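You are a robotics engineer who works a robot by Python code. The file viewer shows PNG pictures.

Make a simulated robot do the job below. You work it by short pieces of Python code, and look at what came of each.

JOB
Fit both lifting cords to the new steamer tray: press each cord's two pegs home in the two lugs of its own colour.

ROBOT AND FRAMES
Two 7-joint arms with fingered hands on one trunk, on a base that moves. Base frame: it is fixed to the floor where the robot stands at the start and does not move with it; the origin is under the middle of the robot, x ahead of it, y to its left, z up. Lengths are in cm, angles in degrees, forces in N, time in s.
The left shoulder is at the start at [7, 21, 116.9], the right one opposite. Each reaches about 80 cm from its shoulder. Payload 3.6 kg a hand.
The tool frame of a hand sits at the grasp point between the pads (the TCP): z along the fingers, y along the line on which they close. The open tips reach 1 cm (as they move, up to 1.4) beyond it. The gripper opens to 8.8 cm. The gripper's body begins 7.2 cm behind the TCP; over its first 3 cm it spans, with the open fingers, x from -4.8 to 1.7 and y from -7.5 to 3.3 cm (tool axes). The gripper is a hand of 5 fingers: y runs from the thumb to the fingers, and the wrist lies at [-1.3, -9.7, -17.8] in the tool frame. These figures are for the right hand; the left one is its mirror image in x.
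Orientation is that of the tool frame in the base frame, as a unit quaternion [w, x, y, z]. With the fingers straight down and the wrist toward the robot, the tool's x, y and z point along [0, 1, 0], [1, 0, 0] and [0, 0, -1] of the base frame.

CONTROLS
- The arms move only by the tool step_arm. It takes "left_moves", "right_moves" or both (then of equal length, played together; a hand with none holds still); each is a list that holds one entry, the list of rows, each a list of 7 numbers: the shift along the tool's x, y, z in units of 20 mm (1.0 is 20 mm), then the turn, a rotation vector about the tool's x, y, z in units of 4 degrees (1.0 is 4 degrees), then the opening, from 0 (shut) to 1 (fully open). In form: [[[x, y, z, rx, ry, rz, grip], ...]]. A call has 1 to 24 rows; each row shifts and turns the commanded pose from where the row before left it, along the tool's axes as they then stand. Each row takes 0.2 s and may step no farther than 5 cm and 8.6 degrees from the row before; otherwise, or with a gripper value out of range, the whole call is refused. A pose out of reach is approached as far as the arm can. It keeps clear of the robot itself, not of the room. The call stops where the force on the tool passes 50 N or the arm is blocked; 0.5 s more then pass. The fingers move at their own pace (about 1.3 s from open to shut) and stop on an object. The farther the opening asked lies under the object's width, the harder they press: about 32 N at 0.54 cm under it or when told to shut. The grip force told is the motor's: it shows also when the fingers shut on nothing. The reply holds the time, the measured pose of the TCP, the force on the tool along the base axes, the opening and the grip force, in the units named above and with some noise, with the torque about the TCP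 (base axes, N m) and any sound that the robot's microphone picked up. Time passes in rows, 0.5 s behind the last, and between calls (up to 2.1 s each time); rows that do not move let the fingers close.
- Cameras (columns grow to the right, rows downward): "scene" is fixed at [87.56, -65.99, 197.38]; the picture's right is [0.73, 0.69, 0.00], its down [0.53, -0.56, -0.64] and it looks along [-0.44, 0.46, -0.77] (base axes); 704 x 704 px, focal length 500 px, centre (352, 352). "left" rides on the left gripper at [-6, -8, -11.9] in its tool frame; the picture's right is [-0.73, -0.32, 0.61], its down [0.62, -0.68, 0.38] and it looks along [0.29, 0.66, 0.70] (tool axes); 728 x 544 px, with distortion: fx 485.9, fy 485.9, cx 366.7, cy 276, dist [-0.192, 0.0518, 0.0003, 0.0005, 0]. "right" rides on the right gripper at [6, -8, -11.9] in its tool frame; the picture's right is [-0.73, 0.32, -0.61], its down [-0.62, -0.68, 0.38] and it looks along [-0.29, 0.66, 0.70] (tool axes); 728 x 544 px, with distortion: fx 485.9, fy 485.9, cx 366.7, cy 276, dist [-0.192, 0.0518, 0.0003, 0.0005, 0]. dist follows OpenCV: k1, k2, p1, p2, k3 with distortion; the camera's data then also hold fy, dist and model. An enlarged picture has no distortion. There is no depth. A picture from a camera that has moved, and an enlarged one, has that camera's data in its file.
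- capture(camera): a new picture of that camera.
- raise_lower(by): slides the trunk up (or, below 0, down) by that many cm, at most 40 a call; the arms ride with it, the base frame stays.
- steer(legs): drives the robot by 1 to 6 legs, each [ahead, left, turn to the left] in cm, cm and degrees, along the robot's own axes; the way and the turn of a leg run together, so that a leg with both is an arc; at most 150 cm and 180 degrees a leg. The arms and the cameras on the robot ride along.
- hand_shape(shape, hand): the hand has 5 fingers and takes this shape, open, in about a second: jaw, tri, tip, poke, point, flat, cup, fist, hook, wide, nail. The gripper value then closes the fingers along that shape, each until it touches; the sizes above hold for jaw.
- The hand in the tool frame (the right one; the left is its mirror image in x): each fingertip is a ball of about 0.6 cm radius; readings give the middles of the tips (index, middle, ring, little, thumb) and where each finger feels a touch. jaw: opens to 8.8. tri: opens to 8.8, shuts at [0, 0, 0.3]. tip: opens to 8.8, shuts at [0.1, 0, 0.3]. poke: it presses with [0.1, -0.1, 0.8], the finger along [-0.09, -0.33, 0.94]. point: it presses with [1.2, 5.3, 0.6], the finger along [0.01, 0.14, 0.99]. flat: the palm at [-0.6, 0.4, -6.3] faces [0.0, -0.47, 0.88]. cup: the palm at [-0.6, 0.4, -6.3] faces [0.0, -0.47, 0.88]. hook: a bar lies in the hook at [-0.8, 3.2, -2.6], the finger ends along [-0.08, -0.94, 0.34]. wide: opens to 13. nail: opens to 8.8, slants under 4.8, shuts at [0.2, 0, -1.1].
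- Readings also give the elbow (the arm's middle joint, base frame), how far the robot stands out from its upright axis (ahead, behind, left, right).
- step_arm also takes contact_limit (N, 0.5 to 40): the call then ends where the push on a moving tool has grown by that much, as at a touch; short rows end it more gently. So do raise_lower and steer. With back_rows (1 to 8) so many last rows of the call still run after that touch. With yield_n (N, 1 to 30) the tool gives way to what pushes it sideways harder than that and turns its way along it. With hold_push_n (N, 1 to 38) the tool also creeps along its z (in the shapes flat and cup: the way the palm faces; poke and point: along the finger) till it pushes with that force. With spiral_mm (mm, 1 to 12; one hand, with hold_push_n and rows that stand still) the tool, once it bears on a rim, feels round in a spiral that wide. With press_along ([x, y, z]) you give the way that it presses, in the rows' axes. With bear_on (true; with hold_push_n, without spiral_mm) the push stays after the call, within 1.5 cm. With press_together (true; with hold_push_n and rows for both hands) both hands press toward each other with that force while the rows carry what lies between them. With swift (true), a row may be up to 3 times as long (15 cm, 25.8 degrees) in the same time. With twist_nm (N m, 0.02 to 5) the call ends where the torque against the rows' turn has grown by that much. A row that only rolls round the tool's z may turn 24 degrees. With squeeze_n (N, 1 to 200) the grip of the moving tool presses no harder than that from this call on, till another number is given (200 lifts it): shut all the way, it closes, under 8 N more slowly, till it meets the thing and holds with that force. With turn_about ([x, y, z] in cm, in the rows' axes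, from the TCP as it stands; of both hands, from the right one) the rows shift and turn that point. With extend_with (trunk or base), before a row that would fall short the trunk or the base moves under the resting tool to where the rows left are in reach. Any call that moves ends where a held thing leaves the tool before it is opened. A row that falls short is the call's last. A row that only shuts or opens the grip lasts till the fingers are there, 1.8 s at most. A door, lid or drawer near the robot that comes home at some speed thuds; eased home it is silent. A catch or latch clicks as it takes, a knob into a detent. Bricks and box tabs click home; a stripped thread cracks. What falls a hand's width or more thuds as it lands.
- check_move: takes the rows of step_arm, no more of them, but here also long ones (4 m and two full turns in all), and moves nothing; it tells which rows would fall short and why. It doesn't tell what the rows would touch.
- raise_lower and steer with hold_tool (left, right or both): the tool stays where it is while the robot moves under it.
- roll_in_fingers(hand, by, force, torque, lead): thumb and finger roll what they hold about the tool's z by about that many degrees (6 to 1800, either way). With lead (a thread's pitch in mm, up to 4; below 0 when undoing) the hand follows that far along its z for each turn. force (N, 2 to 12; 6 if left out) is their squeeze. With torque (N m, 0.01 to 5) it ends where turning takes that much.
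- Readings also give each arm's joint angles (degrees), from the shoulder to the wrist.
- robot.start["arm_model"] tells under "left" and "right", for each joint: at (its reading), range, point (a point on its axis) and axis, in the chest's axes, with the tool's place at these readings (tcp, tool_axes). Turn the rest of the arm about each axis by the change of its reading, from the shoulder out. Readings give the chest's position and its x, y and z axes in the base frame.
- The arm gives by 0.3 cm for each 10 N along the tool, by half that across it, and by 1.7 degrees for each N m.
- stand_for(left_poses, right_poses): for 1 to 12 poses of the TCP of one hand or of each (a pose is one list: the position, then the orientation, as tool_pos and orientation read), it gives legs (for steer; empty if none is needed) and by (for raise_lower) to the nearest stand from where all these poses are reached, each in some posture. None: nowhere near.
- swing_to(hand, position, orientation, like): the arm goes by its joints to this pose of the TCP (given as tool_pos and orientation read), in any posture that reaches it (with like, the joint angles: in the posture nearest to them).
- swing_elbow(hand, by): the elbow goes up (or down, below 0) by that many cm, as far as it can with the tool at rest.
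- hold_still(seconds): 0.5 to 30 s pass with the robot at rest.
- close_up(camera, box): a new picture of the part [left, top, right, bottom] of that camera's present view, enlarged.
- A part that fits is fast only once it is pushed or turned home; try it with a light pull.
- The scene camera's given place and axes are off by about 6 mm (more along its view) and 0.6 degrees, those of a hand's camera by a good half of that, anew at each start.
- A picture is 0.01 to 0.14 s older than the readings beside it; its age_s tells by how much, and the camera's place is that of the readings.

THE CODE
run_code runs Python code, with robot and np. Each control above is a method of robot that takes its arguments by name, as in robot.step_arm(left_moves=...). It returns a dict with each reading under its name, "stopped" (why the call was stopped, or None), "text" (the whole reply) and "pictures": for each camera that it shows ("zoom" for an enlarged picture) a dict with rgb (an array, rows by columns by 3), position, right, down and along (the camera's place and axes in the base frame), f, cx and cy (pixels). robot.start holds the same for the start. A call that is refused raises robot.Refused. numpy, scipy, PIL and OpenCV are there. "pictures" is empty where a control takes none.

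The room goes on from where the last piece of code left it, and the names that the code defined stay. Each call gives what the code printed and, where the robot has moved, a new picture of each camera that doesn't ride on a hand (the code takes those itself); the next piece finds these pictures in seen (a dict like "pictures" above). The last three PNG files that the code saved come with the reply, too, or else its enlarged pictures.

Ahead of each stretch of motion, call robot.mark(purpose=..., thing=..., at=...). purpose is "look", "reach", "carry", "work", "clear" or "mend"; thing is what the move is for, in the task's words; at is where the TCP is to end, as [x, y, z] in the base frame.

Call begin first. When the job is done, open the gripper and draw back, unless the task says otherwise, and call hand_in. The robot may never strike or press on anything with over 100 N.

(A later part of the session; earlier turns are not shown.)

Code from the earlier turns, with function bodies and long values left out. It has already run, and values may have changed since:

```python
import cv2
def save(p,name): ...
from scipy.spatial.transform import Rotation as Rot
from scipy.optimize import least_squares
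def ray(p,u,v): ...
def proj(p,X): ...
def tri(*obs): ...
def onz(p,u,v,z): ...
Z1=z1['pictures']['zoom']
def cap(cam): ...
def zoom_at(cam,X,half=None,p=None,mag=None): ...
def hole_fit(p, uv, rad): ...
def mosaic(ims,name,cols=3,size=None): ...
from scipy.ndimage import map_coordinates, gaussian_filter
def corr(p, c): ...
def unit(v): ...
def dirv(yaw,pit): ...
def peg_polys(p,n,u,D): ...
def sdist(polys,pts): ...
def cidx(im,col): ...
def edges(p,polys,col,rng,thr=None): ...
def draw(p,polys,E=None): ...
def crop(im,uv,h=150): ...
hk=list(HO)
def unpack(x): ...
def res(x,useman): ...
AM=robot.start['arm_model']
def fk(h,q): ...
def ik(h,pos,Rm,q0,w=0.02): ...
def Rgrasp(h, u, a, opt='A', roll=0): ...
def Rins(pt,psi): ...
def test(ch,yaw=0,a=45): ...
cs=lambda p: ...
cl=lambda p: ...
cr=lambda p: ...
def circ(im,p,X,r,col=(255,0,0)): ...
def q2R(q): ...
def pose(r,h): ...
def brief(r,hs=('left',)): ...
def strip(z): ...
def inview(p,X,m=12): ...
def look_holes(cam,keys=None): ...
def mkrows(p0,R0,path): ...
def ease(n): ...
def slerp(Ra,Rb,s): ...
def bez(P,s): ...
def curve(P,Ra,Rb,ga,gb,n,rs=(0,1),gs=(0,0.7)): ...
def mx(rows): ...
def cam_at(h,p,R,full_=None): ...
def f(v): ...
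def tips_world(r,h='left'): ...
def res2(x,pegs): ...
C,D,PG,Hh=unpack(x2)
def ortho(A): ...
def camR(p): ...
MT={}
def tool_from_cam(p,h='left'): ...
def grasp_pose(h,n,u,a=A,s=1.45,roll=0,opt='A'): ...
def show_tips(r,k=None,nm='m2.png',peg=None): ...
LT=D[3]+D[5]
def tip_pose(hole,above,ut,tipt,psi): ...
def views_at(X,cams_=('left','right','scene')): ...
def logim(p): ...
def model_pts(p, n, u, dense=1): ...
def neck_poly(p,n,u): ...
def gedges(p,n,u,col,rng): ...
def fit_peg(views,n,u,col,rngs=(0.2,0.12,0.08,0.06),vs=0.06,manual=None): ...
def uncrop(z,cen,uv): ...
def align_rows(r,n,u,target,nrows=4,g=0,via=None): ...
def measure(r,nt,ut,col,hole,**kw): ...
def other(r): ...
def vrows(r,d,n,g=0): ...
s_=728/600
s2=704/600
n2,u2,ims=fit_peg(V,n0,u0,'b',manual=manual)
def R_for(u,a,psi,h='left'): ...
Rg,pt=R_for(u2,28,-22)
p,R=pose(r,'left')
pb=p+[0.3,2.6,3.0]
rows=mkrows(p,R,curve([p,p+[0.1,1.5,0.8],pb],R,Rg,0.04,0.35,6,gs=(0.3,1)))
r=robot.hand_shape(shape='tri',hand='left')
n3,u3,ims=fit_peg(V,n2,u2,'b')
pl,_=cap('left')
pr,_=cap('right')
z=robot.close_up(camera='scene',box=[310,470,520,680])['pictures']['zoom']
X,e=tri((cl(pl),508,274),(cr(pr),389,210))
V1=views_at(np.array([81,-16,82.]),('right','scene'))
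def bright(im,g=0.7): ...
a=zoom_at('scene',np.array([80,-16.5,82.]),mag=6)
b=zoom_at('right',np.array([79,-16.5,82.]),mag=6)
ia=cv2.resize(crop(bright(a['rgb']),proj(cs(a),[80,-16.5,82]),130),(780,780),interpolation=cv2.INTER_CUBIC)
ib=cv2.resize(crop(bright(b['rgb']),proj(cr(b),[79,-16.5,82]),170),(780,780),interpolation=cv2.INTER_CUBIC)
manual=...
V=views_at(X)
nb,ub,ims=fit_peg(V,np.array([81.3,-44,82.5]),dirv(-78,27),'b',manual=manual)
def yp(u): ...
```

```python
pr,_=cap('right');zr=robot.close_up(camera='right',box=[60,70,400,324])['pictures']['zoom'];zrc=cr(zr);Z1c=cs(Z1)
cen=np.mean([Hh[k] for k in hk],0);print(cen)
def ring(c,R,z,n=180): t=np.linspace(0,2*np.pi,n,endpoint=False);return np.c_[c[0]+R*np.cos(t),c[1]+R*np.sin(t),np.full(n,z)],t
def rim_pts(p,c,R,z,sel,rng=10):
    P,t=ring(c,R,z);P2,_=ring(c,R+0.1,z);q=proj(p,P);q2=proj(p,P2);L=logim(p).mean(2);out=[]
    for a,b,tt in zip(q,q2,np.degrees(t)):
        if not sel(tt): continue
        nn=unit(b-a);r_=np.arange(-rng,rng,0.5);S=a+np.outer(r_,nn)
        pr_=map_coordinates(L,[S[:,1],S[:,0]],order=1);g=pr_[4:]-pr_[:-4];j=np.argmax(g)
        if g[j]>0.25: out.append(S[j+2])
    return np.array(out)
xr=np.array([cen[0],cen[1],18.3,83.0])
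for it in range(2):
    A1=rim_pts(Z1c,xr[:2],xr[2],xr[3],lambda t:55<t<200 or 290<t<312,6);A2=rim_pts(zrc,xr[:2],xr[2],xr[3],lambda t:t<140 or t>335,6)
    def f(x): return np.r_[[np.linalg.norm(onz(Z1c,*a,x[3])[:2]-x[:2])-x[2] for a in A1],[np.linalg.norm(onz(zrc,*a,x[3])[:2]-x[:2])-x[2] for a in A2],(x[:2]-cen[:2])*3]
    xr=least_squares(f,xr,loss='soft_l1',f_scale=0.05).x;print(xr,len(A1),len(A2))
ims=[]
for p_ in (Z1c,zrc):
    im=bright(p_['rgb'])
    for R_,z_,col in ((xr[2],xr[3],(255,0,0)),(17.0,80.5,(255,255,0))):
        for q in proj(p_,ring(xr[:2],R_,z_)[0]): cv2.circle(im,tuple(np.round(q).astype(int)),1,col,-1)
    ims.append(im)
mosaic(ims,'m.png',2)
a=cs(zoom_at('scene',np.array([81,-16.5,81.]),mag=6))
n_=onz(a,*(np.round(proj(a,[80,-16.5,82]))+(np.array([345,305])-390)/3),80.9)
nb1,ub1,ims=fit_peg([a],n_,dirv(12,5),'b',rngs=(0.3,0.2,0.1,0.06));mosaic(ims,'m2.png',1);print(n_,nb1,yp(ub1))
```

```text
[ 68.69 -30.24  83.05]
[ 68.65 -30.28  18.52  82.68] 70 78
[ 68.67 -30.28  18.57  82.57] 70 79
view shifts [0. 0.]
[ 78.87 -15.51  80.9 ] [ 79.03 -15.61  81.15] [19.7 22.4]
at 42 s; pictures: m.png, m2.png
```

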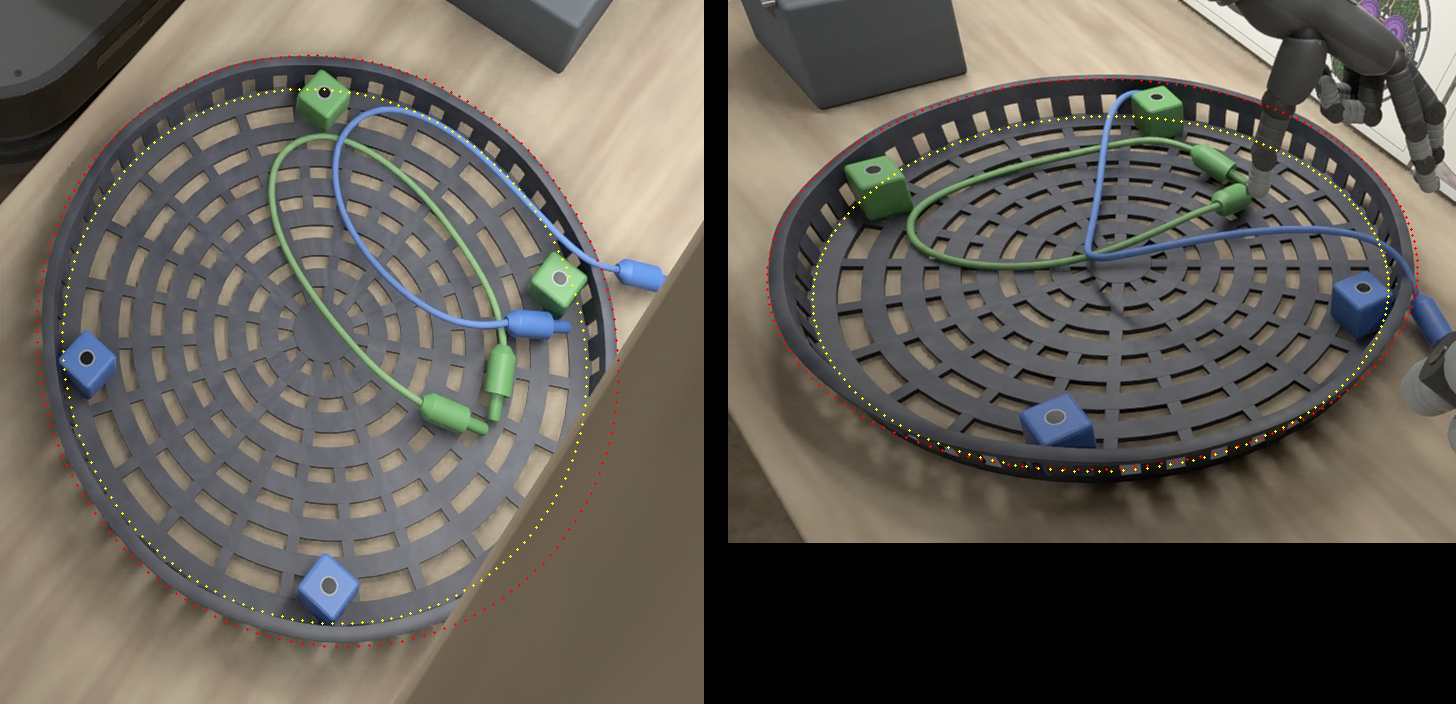

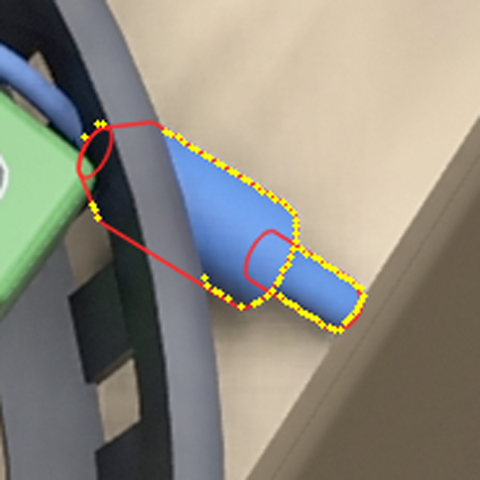

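```python
TC=np.array([68.68,-30.26])
def tray_clear(P,rad):
    P=np.atleast_2d(P);rho=np.linalg.norm(P[:,:2]-TC,axis=1);q=np.c_[rho,P[:,2]]
    a=np.array([17.45,80.3]);b=np.array([17.9,82.6]);t=np.clip((q-a)@(b-a)/((b-a)@(b-a)),0,1)
    d=np.minimum(np.linalg.norm(q-(a+np.outer(t,b-a)),axis=1)-0.15,np.linalg.norm(q-[18.02,82.75],axis=1)-0.3)
    d=np.minimum(d,P[:,2]-np.where(rho<17.6,80.5,80.0))
    for k in hk:
        e=np.abs(P-(Hh[k]-[0,0,1.3]))-[1.4,1.3,1.3];d=np.minimum(d,np.linalg.norm(np.maximum(e,0),axis=1)+np.minimum(e.max(1),0))
    return d-rad
def hand_balls(h,wt=1.65,wf=1.7):
    m=1 if h=='right' else -1
    ch={'thumb':[(0,-wt,.22,.55),(0.1,-wt-1.0,-1.65,.75),(0.5,-wt-2.4,-5,1.15),(0.5,-3.8,-9,1.5)],
        'index':[(.68,wf,.33,.55),(.7,wf+.75,-1.3,.62),(.9,wf+1.2,-3.8,.7),(1.2,1.8,-7.5,.9)],
        'middle':[(-.68,wf,.33,.55),(-.7,wf+.75,-1.3,.62),(-.8,wf+1.2,-3.8,.7),(-.7,1.8,-7.5,.9)],
        'ring':[(-2.1,-.6,-4.7,.55),(-2.2,0,-2.8,.62),(-2.4,2.2,-2.3,.7),(-2.4,1.8,-7,.8)],
        'little':[(-3.1,-.65,-5.1,.55),(-3.4,0,-3.6,.62),(-3.9,1.8,-3.2,.7),(-4,1.2,-7.2,.8),(-3.6,-2,-10.5,1.2)],
        'cam':[(6,-8,-11.9,2.0),(6.5,-9.3,-13.3,2.0),(2,-8,-14.5,1.2)]}
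    out={}
    for k,l in ch.items():
        l=np.array(l,float);l[:,0]*=m
        out[k]=np.vstack([np.linspace(a,b,8) for a,b in zip(l[:-1],l[1:])])
    return out
def clear(h,p,R,**kw):
    return {k:round(float(tray_clear(p+B[:,:3]@R.T,B[:,3]).min()),2) for k,B in hand_balls(h,**kw).items()}
TIPC=np.array([0,-0.05,0.28])
V=views_at(nb+2*ub);nb,ub,ims=fit_peg(V,nb,ub,'b',rngs=(0.15,0.08));print(nb,yp(ub))
for dy in (0,20):
  for roll in (0,-15,15):
    for a in (30,45,55,65):
        for s in (1.9,):
            u=dirv(yp(ub)[0]+dy,yp(ub)[1]);R,pt=Rgrasp('right',u,a,'A',roll);p=nb+s*ub-R@TIPC
            print(dy,roll,a,s,clear('right',p,R),'wrist',np.round(p+R@[-1.3,-9.7,-17.8]))
```

```text
view shifts [ 0.02 -0.   -0.   -0.01  0.01  0.02]
[ 81.66 -43.79  82.28] [-87.7  25.2]
0 0 30 1.9 {'thumb': -0.81, 'index': 0.49, 'middle': 1.26, 'ring': 2.36, 'little': 3.69, 'cam': 5.54} wrist [ 72. -37.  97.]
0 0 45 1.9 {'thumb': -0.75, 'index': 0.64, 'middle': 1.1, 'ring': 2.82, 'little': 4.11, 'cam': 7.97} wrist [ 72. -41.  99.]
0 0 55 1.9 {'thumb': -0.55, 'index': 0.75, 'middle': 0.98, 'ring': 3.09, 'little': 4.35, 'cam': 8.59} wrist [ 72. -44. 100.]
0 0 65 1.9 {'thumb': -0.34, 'index': 0.87, 'middle': 0.86, 'ring': 3.33, 'little': 4.23, 'cam': 9.33} wrist [ 72. -47. 100.]
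0 -15 30 1.9 {'thumb': -0.51, 'index': 0.1, 'middle': 0.84, 'ring': 2.64, 'little': 4.0, 'cam': 7.38} wrist [ 75. -37.  99.]
0 -15 45 1.9 {'thumb': -0.17, 'index': 0.25, 'middle': 0.68, 'ring': 3.18, 'little': 4.55, 'cam': 8.65} wrist [ 76. -42. 101.]
0 -15 55 1.9 {'thumb': 0.02, 'index': 0.36, 'middle': 0.56, 'ring': 3.08, 'little': 4.27, 'cam': 9.43} wrist [ 76. -45. 101.]
0 -15 65 1.9 {'thumb': 0.19, 'index': 0.47, 'middle': 0.45, 'ring': 2.71, 'little': 3.65, 'cam': 10.29} wrist [ 77. -48. 101.]
0 15 30 1.9 {'thumb': -0.81, 'index': 0.92, 'middle': 1.66, 'ring': 1.94, 'little': 3.17, 'cam': 3.65} wrist [ 69. -36.  94.]
0 15 45 1.9 {'thumb': -0.77, 'index': 1.07, 'middle': 1.5, 'ring': 2.3, 'little': 3.46, 'cam': 6.4} wrist [ 69. -40.  96.]
0 15 55 1.9 {'thumb': -0.81, 'index': 1.17, 'middle': 1.38, 'ring': 2.53, 'little': 3.66, 'cam': 7.87} wrist [ 68. -43.  97.]
0 15 65 1.9 {'thumb': -1.02, 'index': 1.29, 'middle': 1.27, 'ring': 2.77, 'little': 3.88, 'cam': 8.45} wrist [ 68. -46.  97.]
20 0 30 1.9 {'thumb': -0.71, 'index': 0.23, 'middle': 1.26, 'ring': 2.35, 'little': 3.73, 'cam': 5.54} wrist [ 69. -41.  97.]
20 0 45 1.9 {'thumb': -0.22, 'index': 0.64, 'middle': 1.1, 'ring': 2.93, 'little': 4.31, 'cam': 8.39} wrist [ 71. -45.  99.]
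20 0 55 1.9 {'thumb': 0.09, 'index': 0.75, 'middle': 0.98, 'ring': 3.29, 'little': 4.67, 'cam': 9.19} wrist [ 72. -48. 100.]
20 0 65 1.9 {'thumb': 0.38, 'index': 0.87, 'middle': 0.86, 'ring': 3.34, 'little': 4.23, 'cam': 9.63} wrist [ 73. -50. 100.]
20 -15 30 1.9 {'thumb': -0.08, 'index': -0.33, 'middle': 0.84, 'ring': 2.43, 'little': 3.81, 'cam': 7.38} wrist [ 72. -40.  99.]
20 -15 45 1.9 {'thumb': 0.34, 'index': 0.25, 'middle': 0.68, 'ring': 3.06, 'little': 4.46, 'cam': 8.91} wrist [ 75. -44. 101.]
20 -15 55 1.9 {'thumb': 0.58, 'index': 0.36, 'middle': 0.56, 'ring': 3.08, 'little': 4.27, 'cam': 9.74} wrist [ 76. -47. 101.]
20 -15 65 1.9 {'thumb': 0.79, 'index': 0.47, 'middle': 0.45, 'ring': 2.71, 'little': 3.65, 'cam': 10.51} wrist [ 78. -49. 101.]
20 15 30 1.9 {'thumb': -0.82, 'index': 0.69, 'middle': 1.66, 'ring': 2.09, 'little': 3.39, 'cam': 3.65} wrist [ 67. -40.  94.]
20 15 45 1.9 {'thumb': -0.88, 'index': 1.07, 'middle': 1.5, 'ring': 2.62, 'little': 3.9, 'cam': 6.4} wrist [ 67. -45.  96.]
20 15 55 1.9 {'thumb': -0.57, 'index': 1.17, 'middle': 1.38, 'ring': 2.97, 'little': 4.25, 'cam': 7.88} wrist [ 68. -48.  97.]
20 15 65 1.9 {'thumb': -0.21, 'index': 1.29, 'middle': 1.27, 'ring': 3.3, 'little': 4.52, 'cam': 8.02} wrist [ 69. -51.  97.]
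at 44 s; pictures: 191_zoom.png, 193_zoom.png, 195_zoom.png
```

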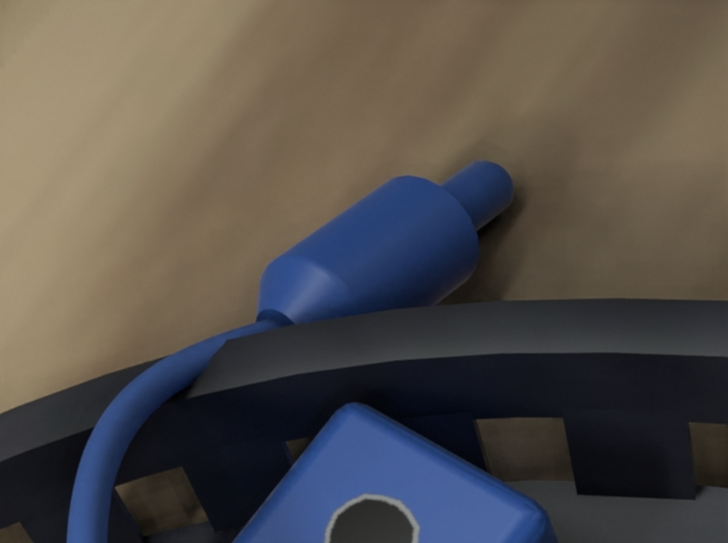

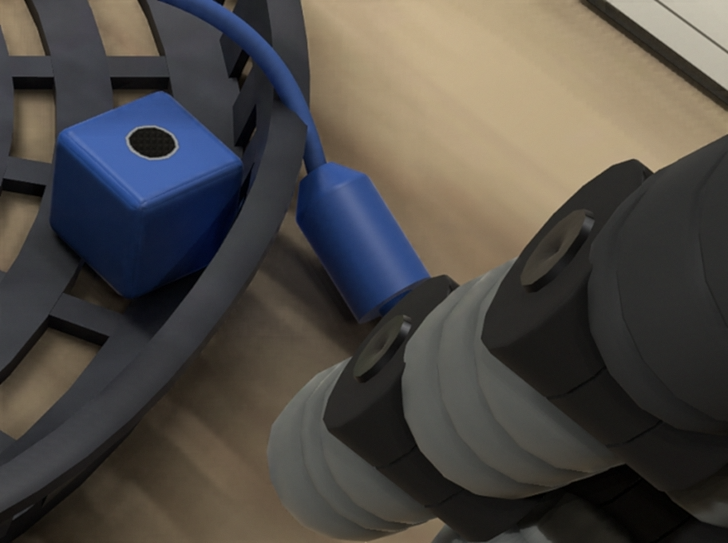

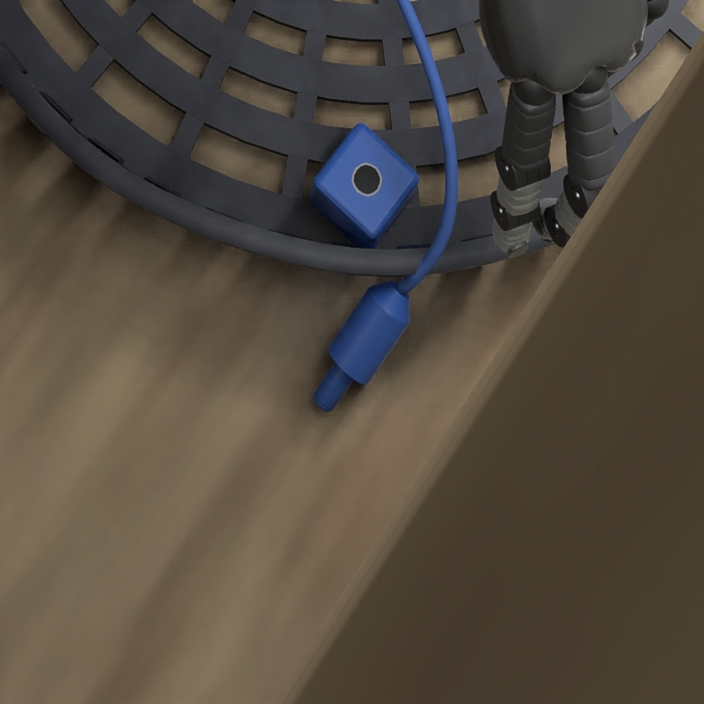

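```python
u=dirv(yp(ub)[0]+18,yp(ub)[1]);RgR,ptR=Rgrasp('right',u,45,'A',-10);pgR=nb+1.7*ub-RgR@TIPC+0.15*RgR[:,1]
print(pgR,clear('right',pgR,RgR),'wrist',pgR+RgR@[-1.3,-9.7,-17.8])
ntR=np.array([0,0,0.28])-1.7*ptR
for psi in (-30,-10,10,30):
    pe,Re=tip_pose(Hh['Bf'],-1.6,ptR,ntR+LT*ptR,psi);print(psi,clear('right',pe,Re,wt=1.25,wf=1.15),np.round(pe+Re@[-1.3,-9.7,-17.8]))
pR,RR=pose(r,'right');pL,RL=pose(r,'left')
preR=pgR-5*RgR[:,2]
pe,Re=tip_pose(Hh['Bf'],1.0,ptR,ntR+LT*ptR,0)
path=curve([pR,preR+[-4,-3,12],preR],RR,RgR,1,.3,14)+curve([preR,pgR],RgR,RgR,.3,.3,2)+curve([pgR,pgR+[0,0,7],pe+[0,0,3],pe],RgR,Re,0,0,8)
rows=mkrows(pR,RR,path)
t=robot.check_move(right_moves=[rows]);print(t['text'],mx(rows))
ch=np.array(r['chest position']);q=np.array(r['right_joint angles'])
for nm_,(p_,R_,_) in (('pre',path[13]),('grasp',path[15]),('ins',path[-1])):
    for s in (q,[50,30,-60,80,50,-40,0]):
        qq,e,m=ik('right',p_-ch,R_,np.array(s,float));print(nm_,np.round(qq),round(e,2),round(m),np.round(fk('right',qq)[2][3]+ch))
```

```text
[ 81.9  -45.15  81.78] {'thumb': 0.03, 'index': 0.43, 'middle': 0.88, 'ring': 3.01, 'little': 4.41, 'cam': 8.69} wrist [ 73.69 -43.73 100.31]
-30 {'thumb': 0.78, 'index': 1.19, 'middle': 0.23, 'ring': 0.92, 'little': 0.78, 'cam': 12.17} [ 64. -49.  96.]
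-10 {'thumb': 0.78, 'index': 1.19, 'middle': 0.23, 'ring': 1.16, 'little': 1.35, 'cam': 12.02} [ 67. -54.  96.]
10 {'thumb': 0.78, 'index': 1.19, 'middle': 0.23, 'ring': 1.35, 'little': 1.94, 'cam': 12.16} [ 72. -57.  96.]
30 {'thumb': 0.78, 'index': 1.19, 'middle': 0.23, 'ring': 1.24, 'little': 2.24, 'cam': 12.33} [ 77. -59.  96.]
right hand would fall short: row 8, 9, 10, 11, 12, 13, 14, 15, 16, 17, 18, 19, 20, 21, 22, 23, 24 (row 8: joint 1, 2 at its end (1 is at the shoulder); short by 2.1 cm and 3.0 degrees; another posture of the arm reaches the last pose; with extend_with the robot looks for a place from which the rows are in reach)
right fingertips at the last pose, as now bent (base frame): [[83.8, -41.8, 87.5], [83.9, -42.7, 86.4], [83.9, -43.9, 85.6], [83.7, -45.9, 85.8], [73.9, -42.2, 87.2]] (np.float64(4.41), np.float64(11.55))
pre [-66. 147.  40.  97.  52. -23.  61.] 13.33 0 [ 45. -70. 126.]
pre [ 79.  11. -94.  50.  58. -57.  19.] 0.0 24 [ 50. -58. 111.]
grasp [-66. 147.  35.  97.  43. -19.  70.] 15.03 0 [ 45. -71. 126.]
grasp [ 71.  10. -87.  45.  51. -54.  15.] 0.0 27 [ 49. -58. 107.]
ins [-66. 147.  31.  96. 148.  10.  23.] 9.38 0 [ 45. -71. 126.]
ins [ 52.  30. -57.  70.  74. -35.  37.] 0.0 46 [ 43. -68. 101.]
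at 46 s; pictures: scene
```

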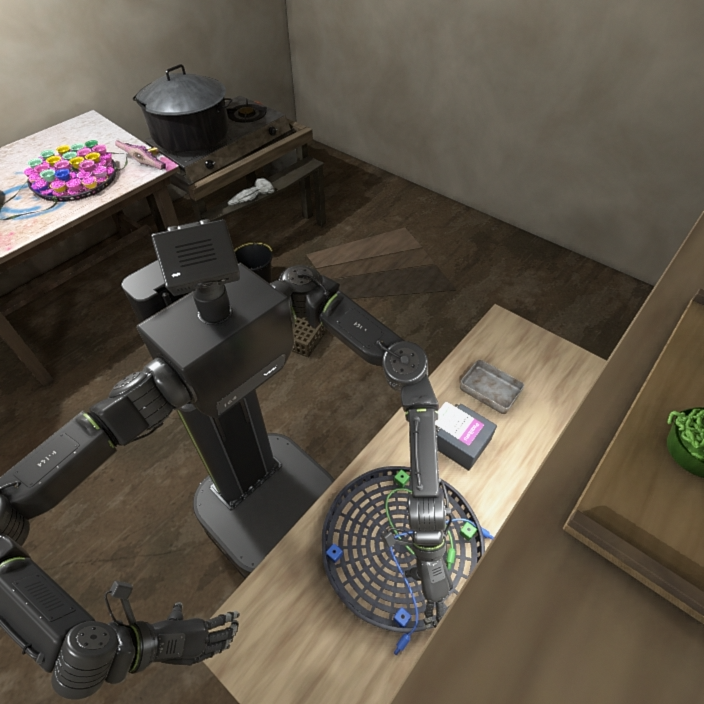

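```python
for yaw,tilt,pp in ((20,15,[72,-14,96]),(20,15,[70,-15,98]),(30,10,[72,-15,96]),(10,20,[72,-13,95])):
    R_,_=Rgrasp('left',dirv(yaw,0),90-tilt);c=cam_at('left',np.array(pp,float),R_)
    print(yaw,tilt,pp,np.round(c['position']),'Bf',proj(c,Hh['Bf']),'b2',proj(c,nb),'b1',proj(c,[81,-15.3,81]),'Gf',proj(c,Hh['Gf']),'g',proj(c,[78,-27,81]))
q0=np.array(r['right_joint angles'])
for hi in ([74,-50,100],[70,-54,100],preR):
    qq,e,m=ik('right',np.array(hi)-ch,RgR,np.array([79,11,-94,50,58,-57,19.]));print('target',hi,np.round(qq),e)
    for s in np.linspace(0,1,9):
        p_,R_,pts=fk('right',q0+(qq-q0)*s);print('  ',np.round(p_+ch),'wrist',np.round(pts[5]+ch),'elbow',np.round(pts[3]+ch),'cam',np.round(p_+ch+R_@[6,-8,-11.9]))
```

```text
20 15 [72, -14, 96] [ 61. -10. 106.] Bf [401.09  85.99] b2 [383.96  96.85] b1 [462.68 408.97] Gf [469.74 355.06] g [461.84 233.94]
20 15 [70, -15, 98] [ 59. -11. 108.] Bf [404.44 117.5 ] b2 [387.71 125.94] b1 [462.29 430.94] Gf [469.02 382.78] g [462.19 264.84]
30 10 [72, -15, 96] [ 61. -12. 107.] Bf [437.76  65.36] b2 [417.52  71.8 ] b1 [443.54 410.71] Gf [460.91 362.9 ] g [473.76 234.66]
10 20 [72, -13, 95] [ 61.  -7. 104.] Bf [364.75 112.4 ] b2 [351.69 127.07] b1 [470.8  407.84] Gf [465.79 348.75] g [442.36 237.08]
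target [74, -50, 100] [ 107.   33. -113.   90.   73.  -62.   32.] 0.0013721749187234828
   [ 56. -69. 106.] wrist [ 53. -83. 120.] elbow [ 24. -86. 118.] cam [ 50. -75. 119.]
   [ 55. -73. 102.] wrist [ 51. -87. 117.] elbow [ 22. -86. 115.] cam [ 49. -77. 116.]
   [ 55. -73.  97.] wrist [ 51. -87. 112.] elbow [ 22. -85. 111.] cam [ 50. -77. 111.]
   [ 58. -69.  93.] wrist [ 53. -83. 107.] elbow [ 24. -84. 107.] cam [ 53. -74. 107.]
   [ 61. -62.  91.] wrist [ 58. -77. 105.] elbow [ 29. -82. 105.] cam [ 56. -67. 105.]
   [ 64. -55.  91.] wrist [ 62. -68. 107.] elbow [ 35. -79. 106.] cam [ 60. -59. 106.]
   [ 66. -49.  92.] wrist [ 65. -59. 110.] elbow [ 41. -76. 109.] cam [ 62. -51. 107.]
   [ 70. -47.  95.] wrist [ 66. -52. 114.] elbow [ 45. -73. 116.] cam [ 63. -45. 109.]
   [ 74. -50. 100.] wrist [ 66. -49. 118.] elbow [ 46. -70. 124.] cam [ 64. -44. 110.]
target [70, -54, 100] [ 109.   43. -114.  103.   70.  -63.   34.] 0.001532430094350642
   [ 56. -69. 106.] wrist [ 53. -83. 120.] elbow [ 24. -86. 118.] cam [ 50. -75. 119.]
   [ 55. -72. 102.] wrist [ 51. -86. 117.] elbow [ 22. -86. 116.] cam [ 49. -76. 116.]
   [ 55. -72.  99.] wrist [ 51. -85. 114.] elbow [ 22. -86. 113.] cam [ 50. -76. 113.]
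   [ 57. -69.  95.] wrist [ 53. -82. 110.] elbow [ 24. -85. 109.] cam [ 52. -73. 109.]
   [ 59. -63.  93.] wrist [ 57. -76. 109.] elbow [ 28. -83. 107.] cam [ 55. -67. 108.]
   [ 62. -57.  93.] wrist [ 60. -69. 110.] elbow [ 33. -81. 108.] cam [ 57. -60. 108.]
   [ 64. -53.  94.] wrist [ 62. -61. 112.] elbow [ 39. -79. 111.] cam [ 58. -53. 109.]
   [ 67. -51.  96.] wrist [ 62. -55. 115.] elbow [ 42. -77. 117.] cam [ 59. -49. 109.]
   [ 70. -54. 100.] wrist [ 62. -53. 118.] elbow [ 43. -74. 124.] cam [ 60. -48. 110.]
target [ 81.88 -43.32  86.44] [ 79.  11. -94.  50.  58. -57.  19.] 0.0011118404191958473
   [ 56. -69. 106.] wrist [ 53. -83. 120.] elbow [ 24. -86. 118.] cam [ 50. -75. 119.]
   [ 55. -77. 100.] wrist [ 50. -90. 115.] elbow [ 21. -86. 114.] cam [ 49. -81. 114.]
   [ 55. -80.  92.] wrist [ 48. -92. 106.] elbow [ 20. -85. 109.] cam [ 49. -83. 106.]
   [ 56. -77.  83.] wrist [ 50. -90.  97.] elbow [ 22. -82. 103.] cam [ 51. -80.  97.]
   [ 59. -69.  77.] wrist [ 55. -82.  91.] elbow [ 27. -79.  99.] cam [ 56. -73.  91.]
   [ 64. -59.  74.] wrist [ 62. -72.  89.] elbow [ 34. -74.  97.] cam [ 61. -62.  89.]
   [ 68. -51.  74.] wrist [ 68. -60.  92.] elbow [ 41. -69.  99.] cam [ 66. -51.  89.]
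   [ 74. -45.  78.] wrist [ 72. -50.  97.] elbow [ 47. -64. 104.] cam [ 69. -43.  92.]
   [ 82. -43.  86.] wrist [ 74. -42. 105.] elbow [ 50. -58. 111.] cam [ 72. -37.  97.]
at 46 s; pictures: none, as the robot has not moved
```

```python
RwL,_=Rgrasp('left',dirv(20,0),75);pwL=np.array([72,-14,96.])
pL,RL=pose(r,'left')
rows=mkrows(pL,RL,curve([pL,pL+[-2,3,10],pwL],RL,RwL,0.95,3/8.8,11))
t=robot.check_move(left_moves=[rows])['text'];print(t[:80],mx(rows));assert t.startswith('every row')
robot.mark(purpose='clear',thing="blue cord",at=[float(a) for a in pwL])
r=robot.step_arm(left_moves=[rows]);brief(r)
def quat(R): q=Rot.from_matrix(R).as_quat();return [float(q[3]),float(q[0]),float(q[1]),float(q[2])]
hi=[76.,-49.,100.]
robot.mark(purpose='mend',thing="blue cord's first peg",at=hi)
r=robot.hand_shape(shape='tri',hand='right')
r=robot.swing_to(hand='right',position=hi,orientation=quat(RgR),like=[100,28,-108,82,70,-60,30]);brief(r,('right',));other(r)
pl,_=cap('left');pr,_=cap('right');mosaic([pl['rgb'],pr['rgb']],'m2.png',2)
o4,i4=look_holes('left');o5,i5=look_holes('right');o6,i6=look_holes('scene');mosaic(i4+i5+i6,'m.png',5)
```

```text
every row is in reach
left fingertips at the last pose, as now bent (base frame) (np.float64(3.74), np.float64(6.59))
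t 51.8 stopped None
left [71.88, -13.86, 96.05] [-0.021, 0.976, 0.175, 0.127] F [0.8, 0.0, 0.6] T [-0.02, 0.03, -0.01] w 2.95 ff 0.0 q [94.0, 52.8, -101.8, 91.6, 104.1, -42.8, -42.4] elbow [40.6, 9.79, 117.86]
t 57.5 stopped None
right [75.59, -49.09, 99.84] [0.1, 0.513, 0.843, -0.128] F [0.6, -0.7, 0.0] T [0.0, 0.04, -0.02] w 8.63 ff 0.2 q [-67.3, 147.5, 67.7, 87.4, 80.3, -60.8, 26.5] elbow [45.53, -69.48, 121.65]
['clock: 57.5']
Gf left off cm [-0.01 -0.06] dia 1.0
Bf left off cm [ 0.08 -0.26] dia 1.05
Bf right off cm [0.05 0.38] dia 1.01
Gf scene off cm [-0.08  0.11] dia 1.03
Gn scene off cm [0.02 0.02] dia 0.97
Bn not found
Bf not found
at 58 s; pictures: scene, m2.png, m.png
```

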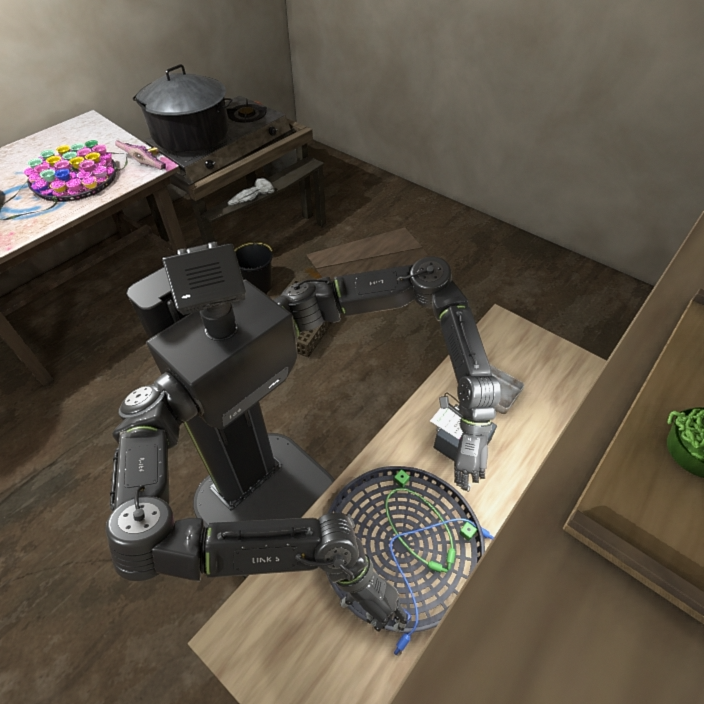

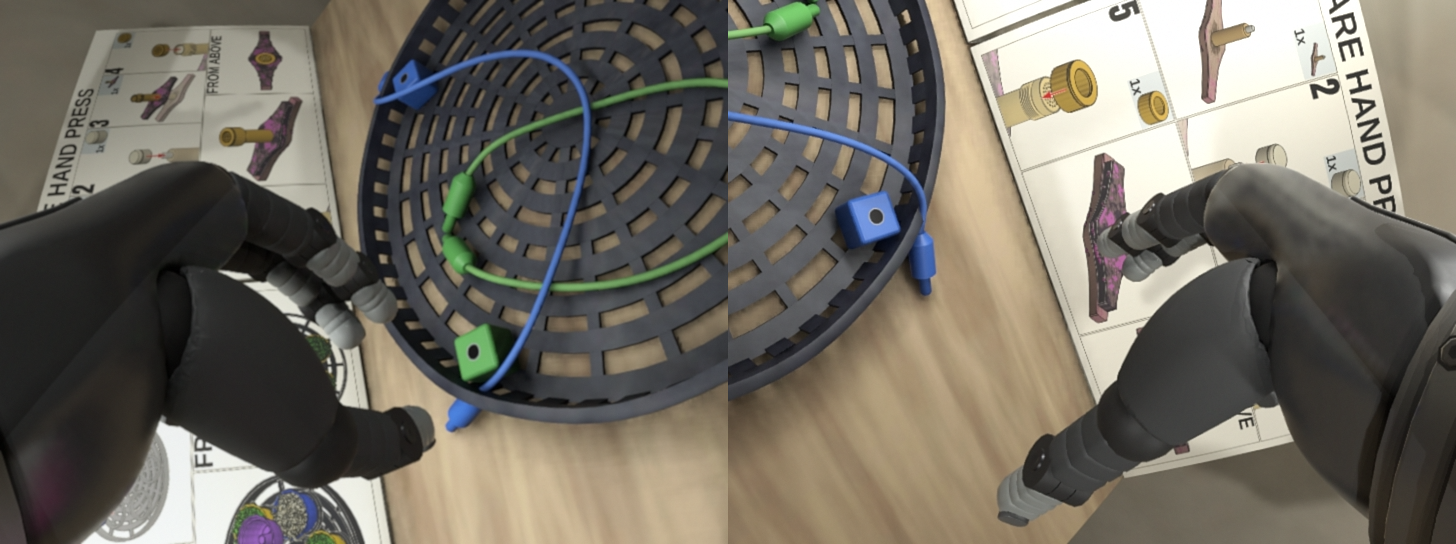

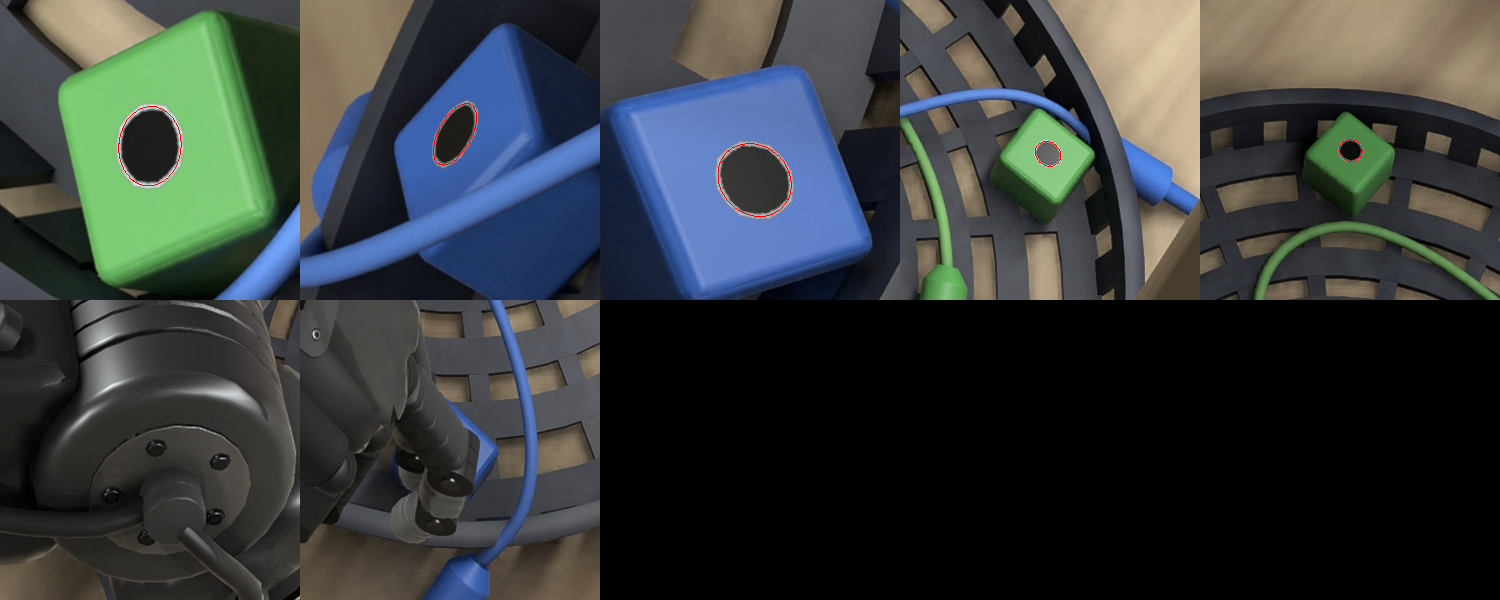

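```python
ch=np.array(r['chest position']);q0=np.array(r['right_joint angles']);p0=fk('right',q0)[0]+ch;print(p0,r['right_tool_pos'])
def swing_eval(q0,q1):
    P=np.array([fk('right',q0+(q1-q0)*s)[0] for s in np.linspace(0,1,15)])+ch
    a,b=P[0],P[-1];t=np.clip((P-a)@(b-a)/((b-a)@(b-a)),0,1);dev=np.linalg.norm(P-(a+np.outer(t,b-a)),axis=1).max()
    return dev,min(a[2],b[2])-P[:,2].min(),P
def ik_el(h,pos,Rm,q0,j1):
    rg=np.array(AM[h]['range'])
    def f(q):
        p,R,_=fk(h,q);return np.r_[(p-pos),np.degrees(Rot.from_matrix(R.T@Rm).as_rotvec())*0.3,0.05*(q[0]-j1)]
    s=least_squares(f,np.clip(q0,rg[:,0]+.1,rg[:,1]-.1),bounds=(rg[:,0],rg[:,1]),max_nfev=60);return s.x,np.linalg.norm(s.fun[:6])
for tg in ([66,-56,96],[64,-60,96],[62,-64,96],[64,-60,92],[60,-62,92],[66,-62,94]):
    for j1 in (40,60,80,100):
        qq,e=ik_el('right',np.array(tg)-ch,RgR,np.array([j1,50,-j1,95,80,-60,20.]),j1)
        dev,dip,P=swing_eval(q0,qq);print(tg,np.round(qq),'err %.2f dev %.1f dip %.1f'%(e,dev,dip))
```

```text
[ 75.25 -49.17 100.31] [75.59, -49.09, 99.84]
[66, -56, 96] [ 79.  55. -74. 114.  59. -81.  25.] err 0.89 dev 35.9 dip 3.8
[66, -56, 96] [ 83.  54. -77. 114.  60. -81.  26.] err 0.49 dev 36.2 dip 4.0
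[66, -56, 96] [ 86.  54. -81. 113.  61. -81.  27.] err 0.12 dev 36.5 dip 4.2
[66, -56, 96] [100.  54. -98. 113.  65. -74.  31.] err 0.00 dev 36.9 dip 4.5
[64, -60, 96] [ 72.  62. -65. 118.  59. -81.  20.] err 0.91 dev 30.6 dip 2.1
[64, -60, 96] [ 77.  62. -70. 118.  60. -81.  21.] err 0.47 dev 31.1 dip 2.3
[64, -60, 96] [ 81.  62. -75. 118.  61. -81.  23.] err 0.04 dev 31.6 dip 2.6
[64, -60, 96] [100.  62. -98. 117.  65. -73.  27.] err 0.00 dev 32.8 dip 3.2
[62, -64, 96] [ 60.  69. -52. 121.  60. -81.  15.] err 0.75 dev 25.4 dip 0.7
[62, -64, 96] [ 67.  69. -60. 121.  61. -81.  16.] err 0.28 dev 26.3 dip 1.0
[62, -64, 96] [ 80.  70. -74. 121.  64. -78.  19.] err 0.00 dev 27.4 dip 1.3
[62, -64, 96] [100.  71. -97. 121.  66. -72.  22.] err 0.00 dev 29.2 dip 1.9
[64, -60, 92] [ 60.  60. -58. 118.  52. -81.  19.] err 0.60 dev 31.6 dip 1.6
[64, -60, 92] [ 66.  60. -64. 118.  54. -81.  21.] err 0.16 dev 32.1 dip 1.7
[64, -60, 92] [ 80.  62. -81. 118.  57. -76.  26.] err 0.00 dev 33.3 dip 1.9
[64, -60, 92] [ 100.   62. -105.  118.   61.  -67.   31.] err 0.00 dev 34.4 dip 2.5
[60, -62, 92] [ 53.  68. -51. 127.  54. -81.  20.] err 0.49 dev 27.0 dip 0.5
[60, -62, 92] [ 60.  68. -60. 126.  55. -81.  22.] err 0.01 dev 27.9 dip 0.6
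[60, -62, 92] [ 80.  71. -82. 126.  57. -75.  27.] err 0.00 dev 29.9 dip 0.8
[60, -62, 92] [ 100.   70. -105.  126.   59.  -69.   31.] err 0.00 dev 31.6 dip 1.3
[66, -62, 94] [ 63.  60. -56. 113.  56. -81.  14.] err 0.61 dev 30.9 dip 1.9
[66, -62, 94] [ 67.  60. -61. 112.  57. -81.  15.] err 0.19 dev 31.4 dip 2.1
[66, -62, 94] [ 80.  62. -77. 112.  60. -76.  19.] err 0.00 dev 32.1 dip 2.3
[66, -62, 94] [ 100.   62. -102.  112.   65.  -67.   24.] err 0.00 dev 33.3 dip 3.0
at 58 s; pictures: none, as the robot has not moved
```

```python
best=[]
for tg in ([60,-70,96],[58,-72,96],[56,-72,98],[60,-74,96],[58,-76,96],[62,-74,94],[64,-74,94],[64,-78,94],[66,-78,96]):
    for j1 in (20,40,60,80):
        qq,e=ik_el('right',np.array(tg)-ch,RgR,np.array([j1,70,-j1,115,70,-60,10.]),j1)
        dev,dip,P=swing_eval(q0,qq);print(tg,np.round(qq),'err %.2f dev %.1f dip %.1f'%(e,dev,dip),'miny %.0f minx %.0f'%(P[:,1].min(),P[:,0].min()))
```

```text
[60, -70, 96] [ 34.  74. -22. 122.  63. -81.   4.] err 0.53 dev 17.6 dip 0.0 miny -85 minx 58
[60, -70, 96] [ 41.  75. -31. 121.  64. -81.   5.] err 0.06 dev 18.7 dip 0.0 miny -86 minx 57
[60, -70, 96] [ 60.  79. -53. 121.  66. -76.   8.] err 0.00 dev 20.8 dip 0.0 miny -88 minx 56
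[60, -70, 96] [ 80.  81. -75. 121.  68. -72.  10.] err 0.00 dev 23.2 dip 0.3 miny -90 minx 55
[58, -72, 96] [ 21.  77. -10. 123.  65. -81.   2.] err 0.05 dev 15.3 dip 0.0 miny -83 minx 57
[58, -72, 96] [ 40.  84. -33. 123.  68. -73.   5.] err 0.00 dev 16.9 dip 0.0 miny -84 minx 57
[58, -72, 96] [ 60.  86. -54. 123.  69. -71.   6.] err 0.00 dev 19.2 dip 0.0 miny -87 minx 56
[58, -72, 96] [ 80.  87. -75. 123.  70. -70.   7.] err 0.00 dev 21.7 dip 0.0 miny -90 minx 54
[56, -72, 98] [ 20.  89. -11. 126.  73. -73.   6.] err 0.00 dev 13.5 dip 0.0 miny -79 minx 56
[56, -72, 98] [ 40.  90. -31. 126.  73. -73.   6.] err 0.00 dev 15.8 dip 0.0 miny -82 minx 56
[56, -72, 98] [ 60.  90. -51. 126.  73. -72.   7.] err 0.00 dev 17.8 dip 0.0 miny -85 minx 55
[56, -72, 98] [ 80.  90. -71. 126.  73. -72.   7.] err 0.00 dev 20.1 dip 0.0 miny -88 minx 53
[60, -74, 96] [ 25.  74. -11. 117.  65. -81.  -4.] err 0.15 dev 15.4 dip 0.0 miny -85 minx 58
[60, -74, 96] [ 40.  81. -32. 117.  69. -74.  -0.] err 0.00 dev 16.6 dip 0.0 miny -86 minx 58
[60, -74, 96] [ 60.  84. -54. 117.  70. -70.   1.] err 0.00 dev 19.1 dip 0.0 miny -89 minx 56
[60, -74, 96] [ 80.  85. -75. 117.  71. -68.   2.] err 0.00 dev 21.6 dip 0.0 miny -91 minx 55
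[58, -76, 96] [ 20.  91. -16. 118.  74. -65.  -1.] err 0.00 dev 13.9 dip 0.0 miny -83 minx 58
[58, -76, 96] [ 40.  91. -36. 118.  74. -66.  -1.] err 0.00 dev 16.2 dip 0.0 miny -86 minx 57
[58, -76, 96] [ 60.  90. -56. 118.  74. -66.  -1.] err 0.00 dev 18.3 dip 0.0 miny -89 minx 56
[58, -76, 96] [ 80.  90. -76. 118.  73. -66.  -1.] err 0.00 dev 20.6 dip 0.0 miny -91 minx 54
[62, -74, 94] [ 27.  69. -15. 113.  60. -81.  -6.] err 0.19 dev 17.8 dip 0.0 miny -88 minx 58
[62, -74, 94] [ 40.  76. -33. 112.  65. -74.  -2.] err 0.00 dev 18.8 dip 0.0 miny -88 minx 58
[62, -74, 94] [ 60.  80. -56. 112.  68. -69.   1.] err 0.00 dev 21.1 dip 0.0 miny -90 minx 57
[62, -74, 94] [ 80.  82. -79. 112.  69. -65.   2.] err 0.00 dev 23.5 dip 0.1 miny -93 minx 55
[64, -74, 94] [ 33.  66. -20. 109.  59. -81.  -8.] err 0.33 dev 19.7 dip 0.0 miny -90 minx 59
[64, -74, 94] [ 40.  70. -29. 108.  61. -78.  -5.] err 0.00 dev 20.3 dip 0.0 miny -90 minx 58
[64, -74, 94] [ 60.  76. -55. 108.  67. -70.  -1.] err 0.00 dev 22.2 dip 0.0 miny -92 minx 58
[64, -74, 94] [ 80.  78. -78. 108.  69. -66.   1.] err 0.00 dev 24.5 dip 0.4 miny -94 minx 56
[64, -78, 94] [ 29.  66. -12. 103.  60. -81. -15.] err 0.19 dev 18.3 dip 0.0 miny -91 minx 59
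[64, -78, 94] [ 40.  74. -30. 103.  66. -73. -11.] err 0.00 dev 18.7 dip 0.0 miny -91 minx 59
[64, -78, 94] [ 60.  79. -56. 103.  71. -67.  -8.] err 0.00 dev 20.8 dip 0.0 miny -93 minx 57
[64, -78, 94] [ 80.  81. -78. 103.  73. -63.  -7.] err 0.00 dev 23.2 dip 0.1 miny -95 minx 56
[66, -78, 96] [ 39.  66. -20.  99.  62. -81. -16.] err 0.44 dev 19.5 dip 0.0 miny -93 minx 59
[66, -78, 96] [ 43.  67. -25.  98.  63. -81. -15.] err 0.07 dev 19.9 dip 0.0 miny -93 minx 58
[66, -78, 96] [ 60.  74. -50.  98.  70. -72. -11.] err 0.00 dev 21.1 dip 0.1 miny -94 minx 58
[66, -78, 96] [ 80.  77. -74.  98.  74. -67.  -9.] err 0.00 dev 23.2 dip 0.7 miny -96 minx 56
at 58 s; pictures: none, as the robot has not moved
```

```python
robot.mark(purpose='mend',thing="blue cord's first peg",at=[58,-72,96])
r=robot.swing_to(hand='right',position=[58,-72,96],orientation=quat(RgR),like=[35,82,-27,123,67,-75,4]);brief(r,('right',));other(r)
pR,RR=pose(r,'right')
preR=pgR-5*RgR[:,2]
path=curve([pR,preR+[-3,-2,9],preR],RR,RgR,1,2.9/8.8,13)+curve([preR,pgR],RgR,RgR,.3,.3,2)+curve([pgR,pgR+[0,0,7],pe+[0,0,3],pe],RgR,Re,0,0,9)
rows=mkrows(pR,RR,path)
print(robot.check_move(right_moves=[rows])['text'],mx(rows))
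```

```text
t 61.0 stopped None
right [58.06, -71.89, 95.93] [0.099, 0.521, 0.833, -0.157] F [-0.1, 0.8, 0.2] T [-0.01, 0.01, 0.0] w 8.63 ff 0.0 q [33.9, 83.0, -25.3, 123.6, 67.8, -75.8, 5.6] elbow [24.92, -85.43, 109.35]
['clock: 61.0']
every row is in reach
right fingertips at the last pose, as now bent (base frame): [[83.5, -41.6, 87.6], [83.7, -42.5, 86.5], [78.1, -47.0, 89.1], [78.0, -48.0, 88.7], [73.7, -42.2, 87.2]] (np.float64(4.71), np.float64(10.4))
at 61 s; pictures: scene
```

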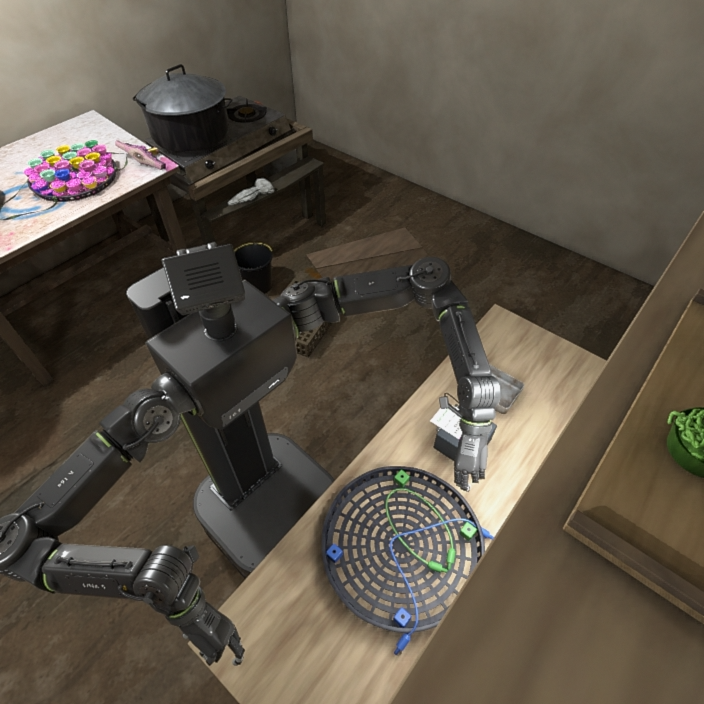

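```python
o6,i6=look_holes('scene');o4,i4=look_holes('left')
rows=mkrows(pR,RR,curve([pR,preR+[-3,-2,9],preR],RR,RgR,1,2.9/8.8,13))
robot.mark(purpose='reach',thing="blue cord's first peg",at=[float(a) for a in preR])
r=robot.step_arm(right_moves=[rows]);brief(r,('right',));print(r['right_fingertips'])
o5,i5=look_holes('right')
def show_tips(r,h,peg=None,nm='m2.png',cams_=('left','right','scene')):
    T=tips_world(r,h);T=T[[0,1,4]] if r[h+'_shape']=='tri' else T[[0,4]];ims=[]
    c=T.mean(0) if peg is None else (T.mean(0)+peg[0]+2*peg[1])/2
    for zc in views_at(c,cams_):
        zz=dict(zc);zz['rgb']=bright(zc['rgb']);im=zz['rgb'].copy()
        if peg is not None: im=draw(zz,peg_polys(zc,peg[0],peg[1],D))
        for X in T: circ(im,zc,X,0.55,(255,255,0))
        pxcm=zc['f']/((c-zc['position'])@zc['along'])
        ims.append(cv2.resize(crop(im,proj(zc,c),int(min(270,5*pxcm))),(560,560),interpolation=cv2.INTER_CUBIC))
    mosaic(ims,nm,3)
show_tips(r,'right',(nb,ub))
MT['right']=slerp(MT['right'],pose(r,'right')[1].T@camR(cap('right')[0]),0.5)
print(tool_from_cam(cap('right')[0],'right')[0])
```

```text
Gf scene off cm [-0.08  0.11] dia 1.03
Gn scene off cm [0.02 0.02] dia 0.97
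Bn scene off cm [-0.07 -0.03] dia 0.99
Bf scene off cm [-0.15  0.05] dia 1.07
Gf left off cm [-0.1  -0.08] dia 1.0
Bf left off cm [-0.01 -0.25] dia 1.05
t 64.7 stopped None
right [81.73, -43.38, 86.46] [0.101, 0.519, 0.834, -0.157] F [-1.0, 0.1, -0.1] T [0.01, -0.01, 0.02] w 2.98 ff 0.1 q [83.6, 13.9, -93.6, 56.9, 60.0, -61.7, 19.6] elbow [50.47, -59.8, 109.27]
[[0.8, 1.95, 0.23], [-0.64, 2.07, 0.3], [-2.1, -0.56, -4.57], [-3.02, -0.7, -5.2], [0.02, -2.1, 0.18]]
Bf right off cm [-0.15  0.2 ] dia 0.96
[ 81.72 -43.32  86.39]
at 65 s; pictures: scene, m2.png
```

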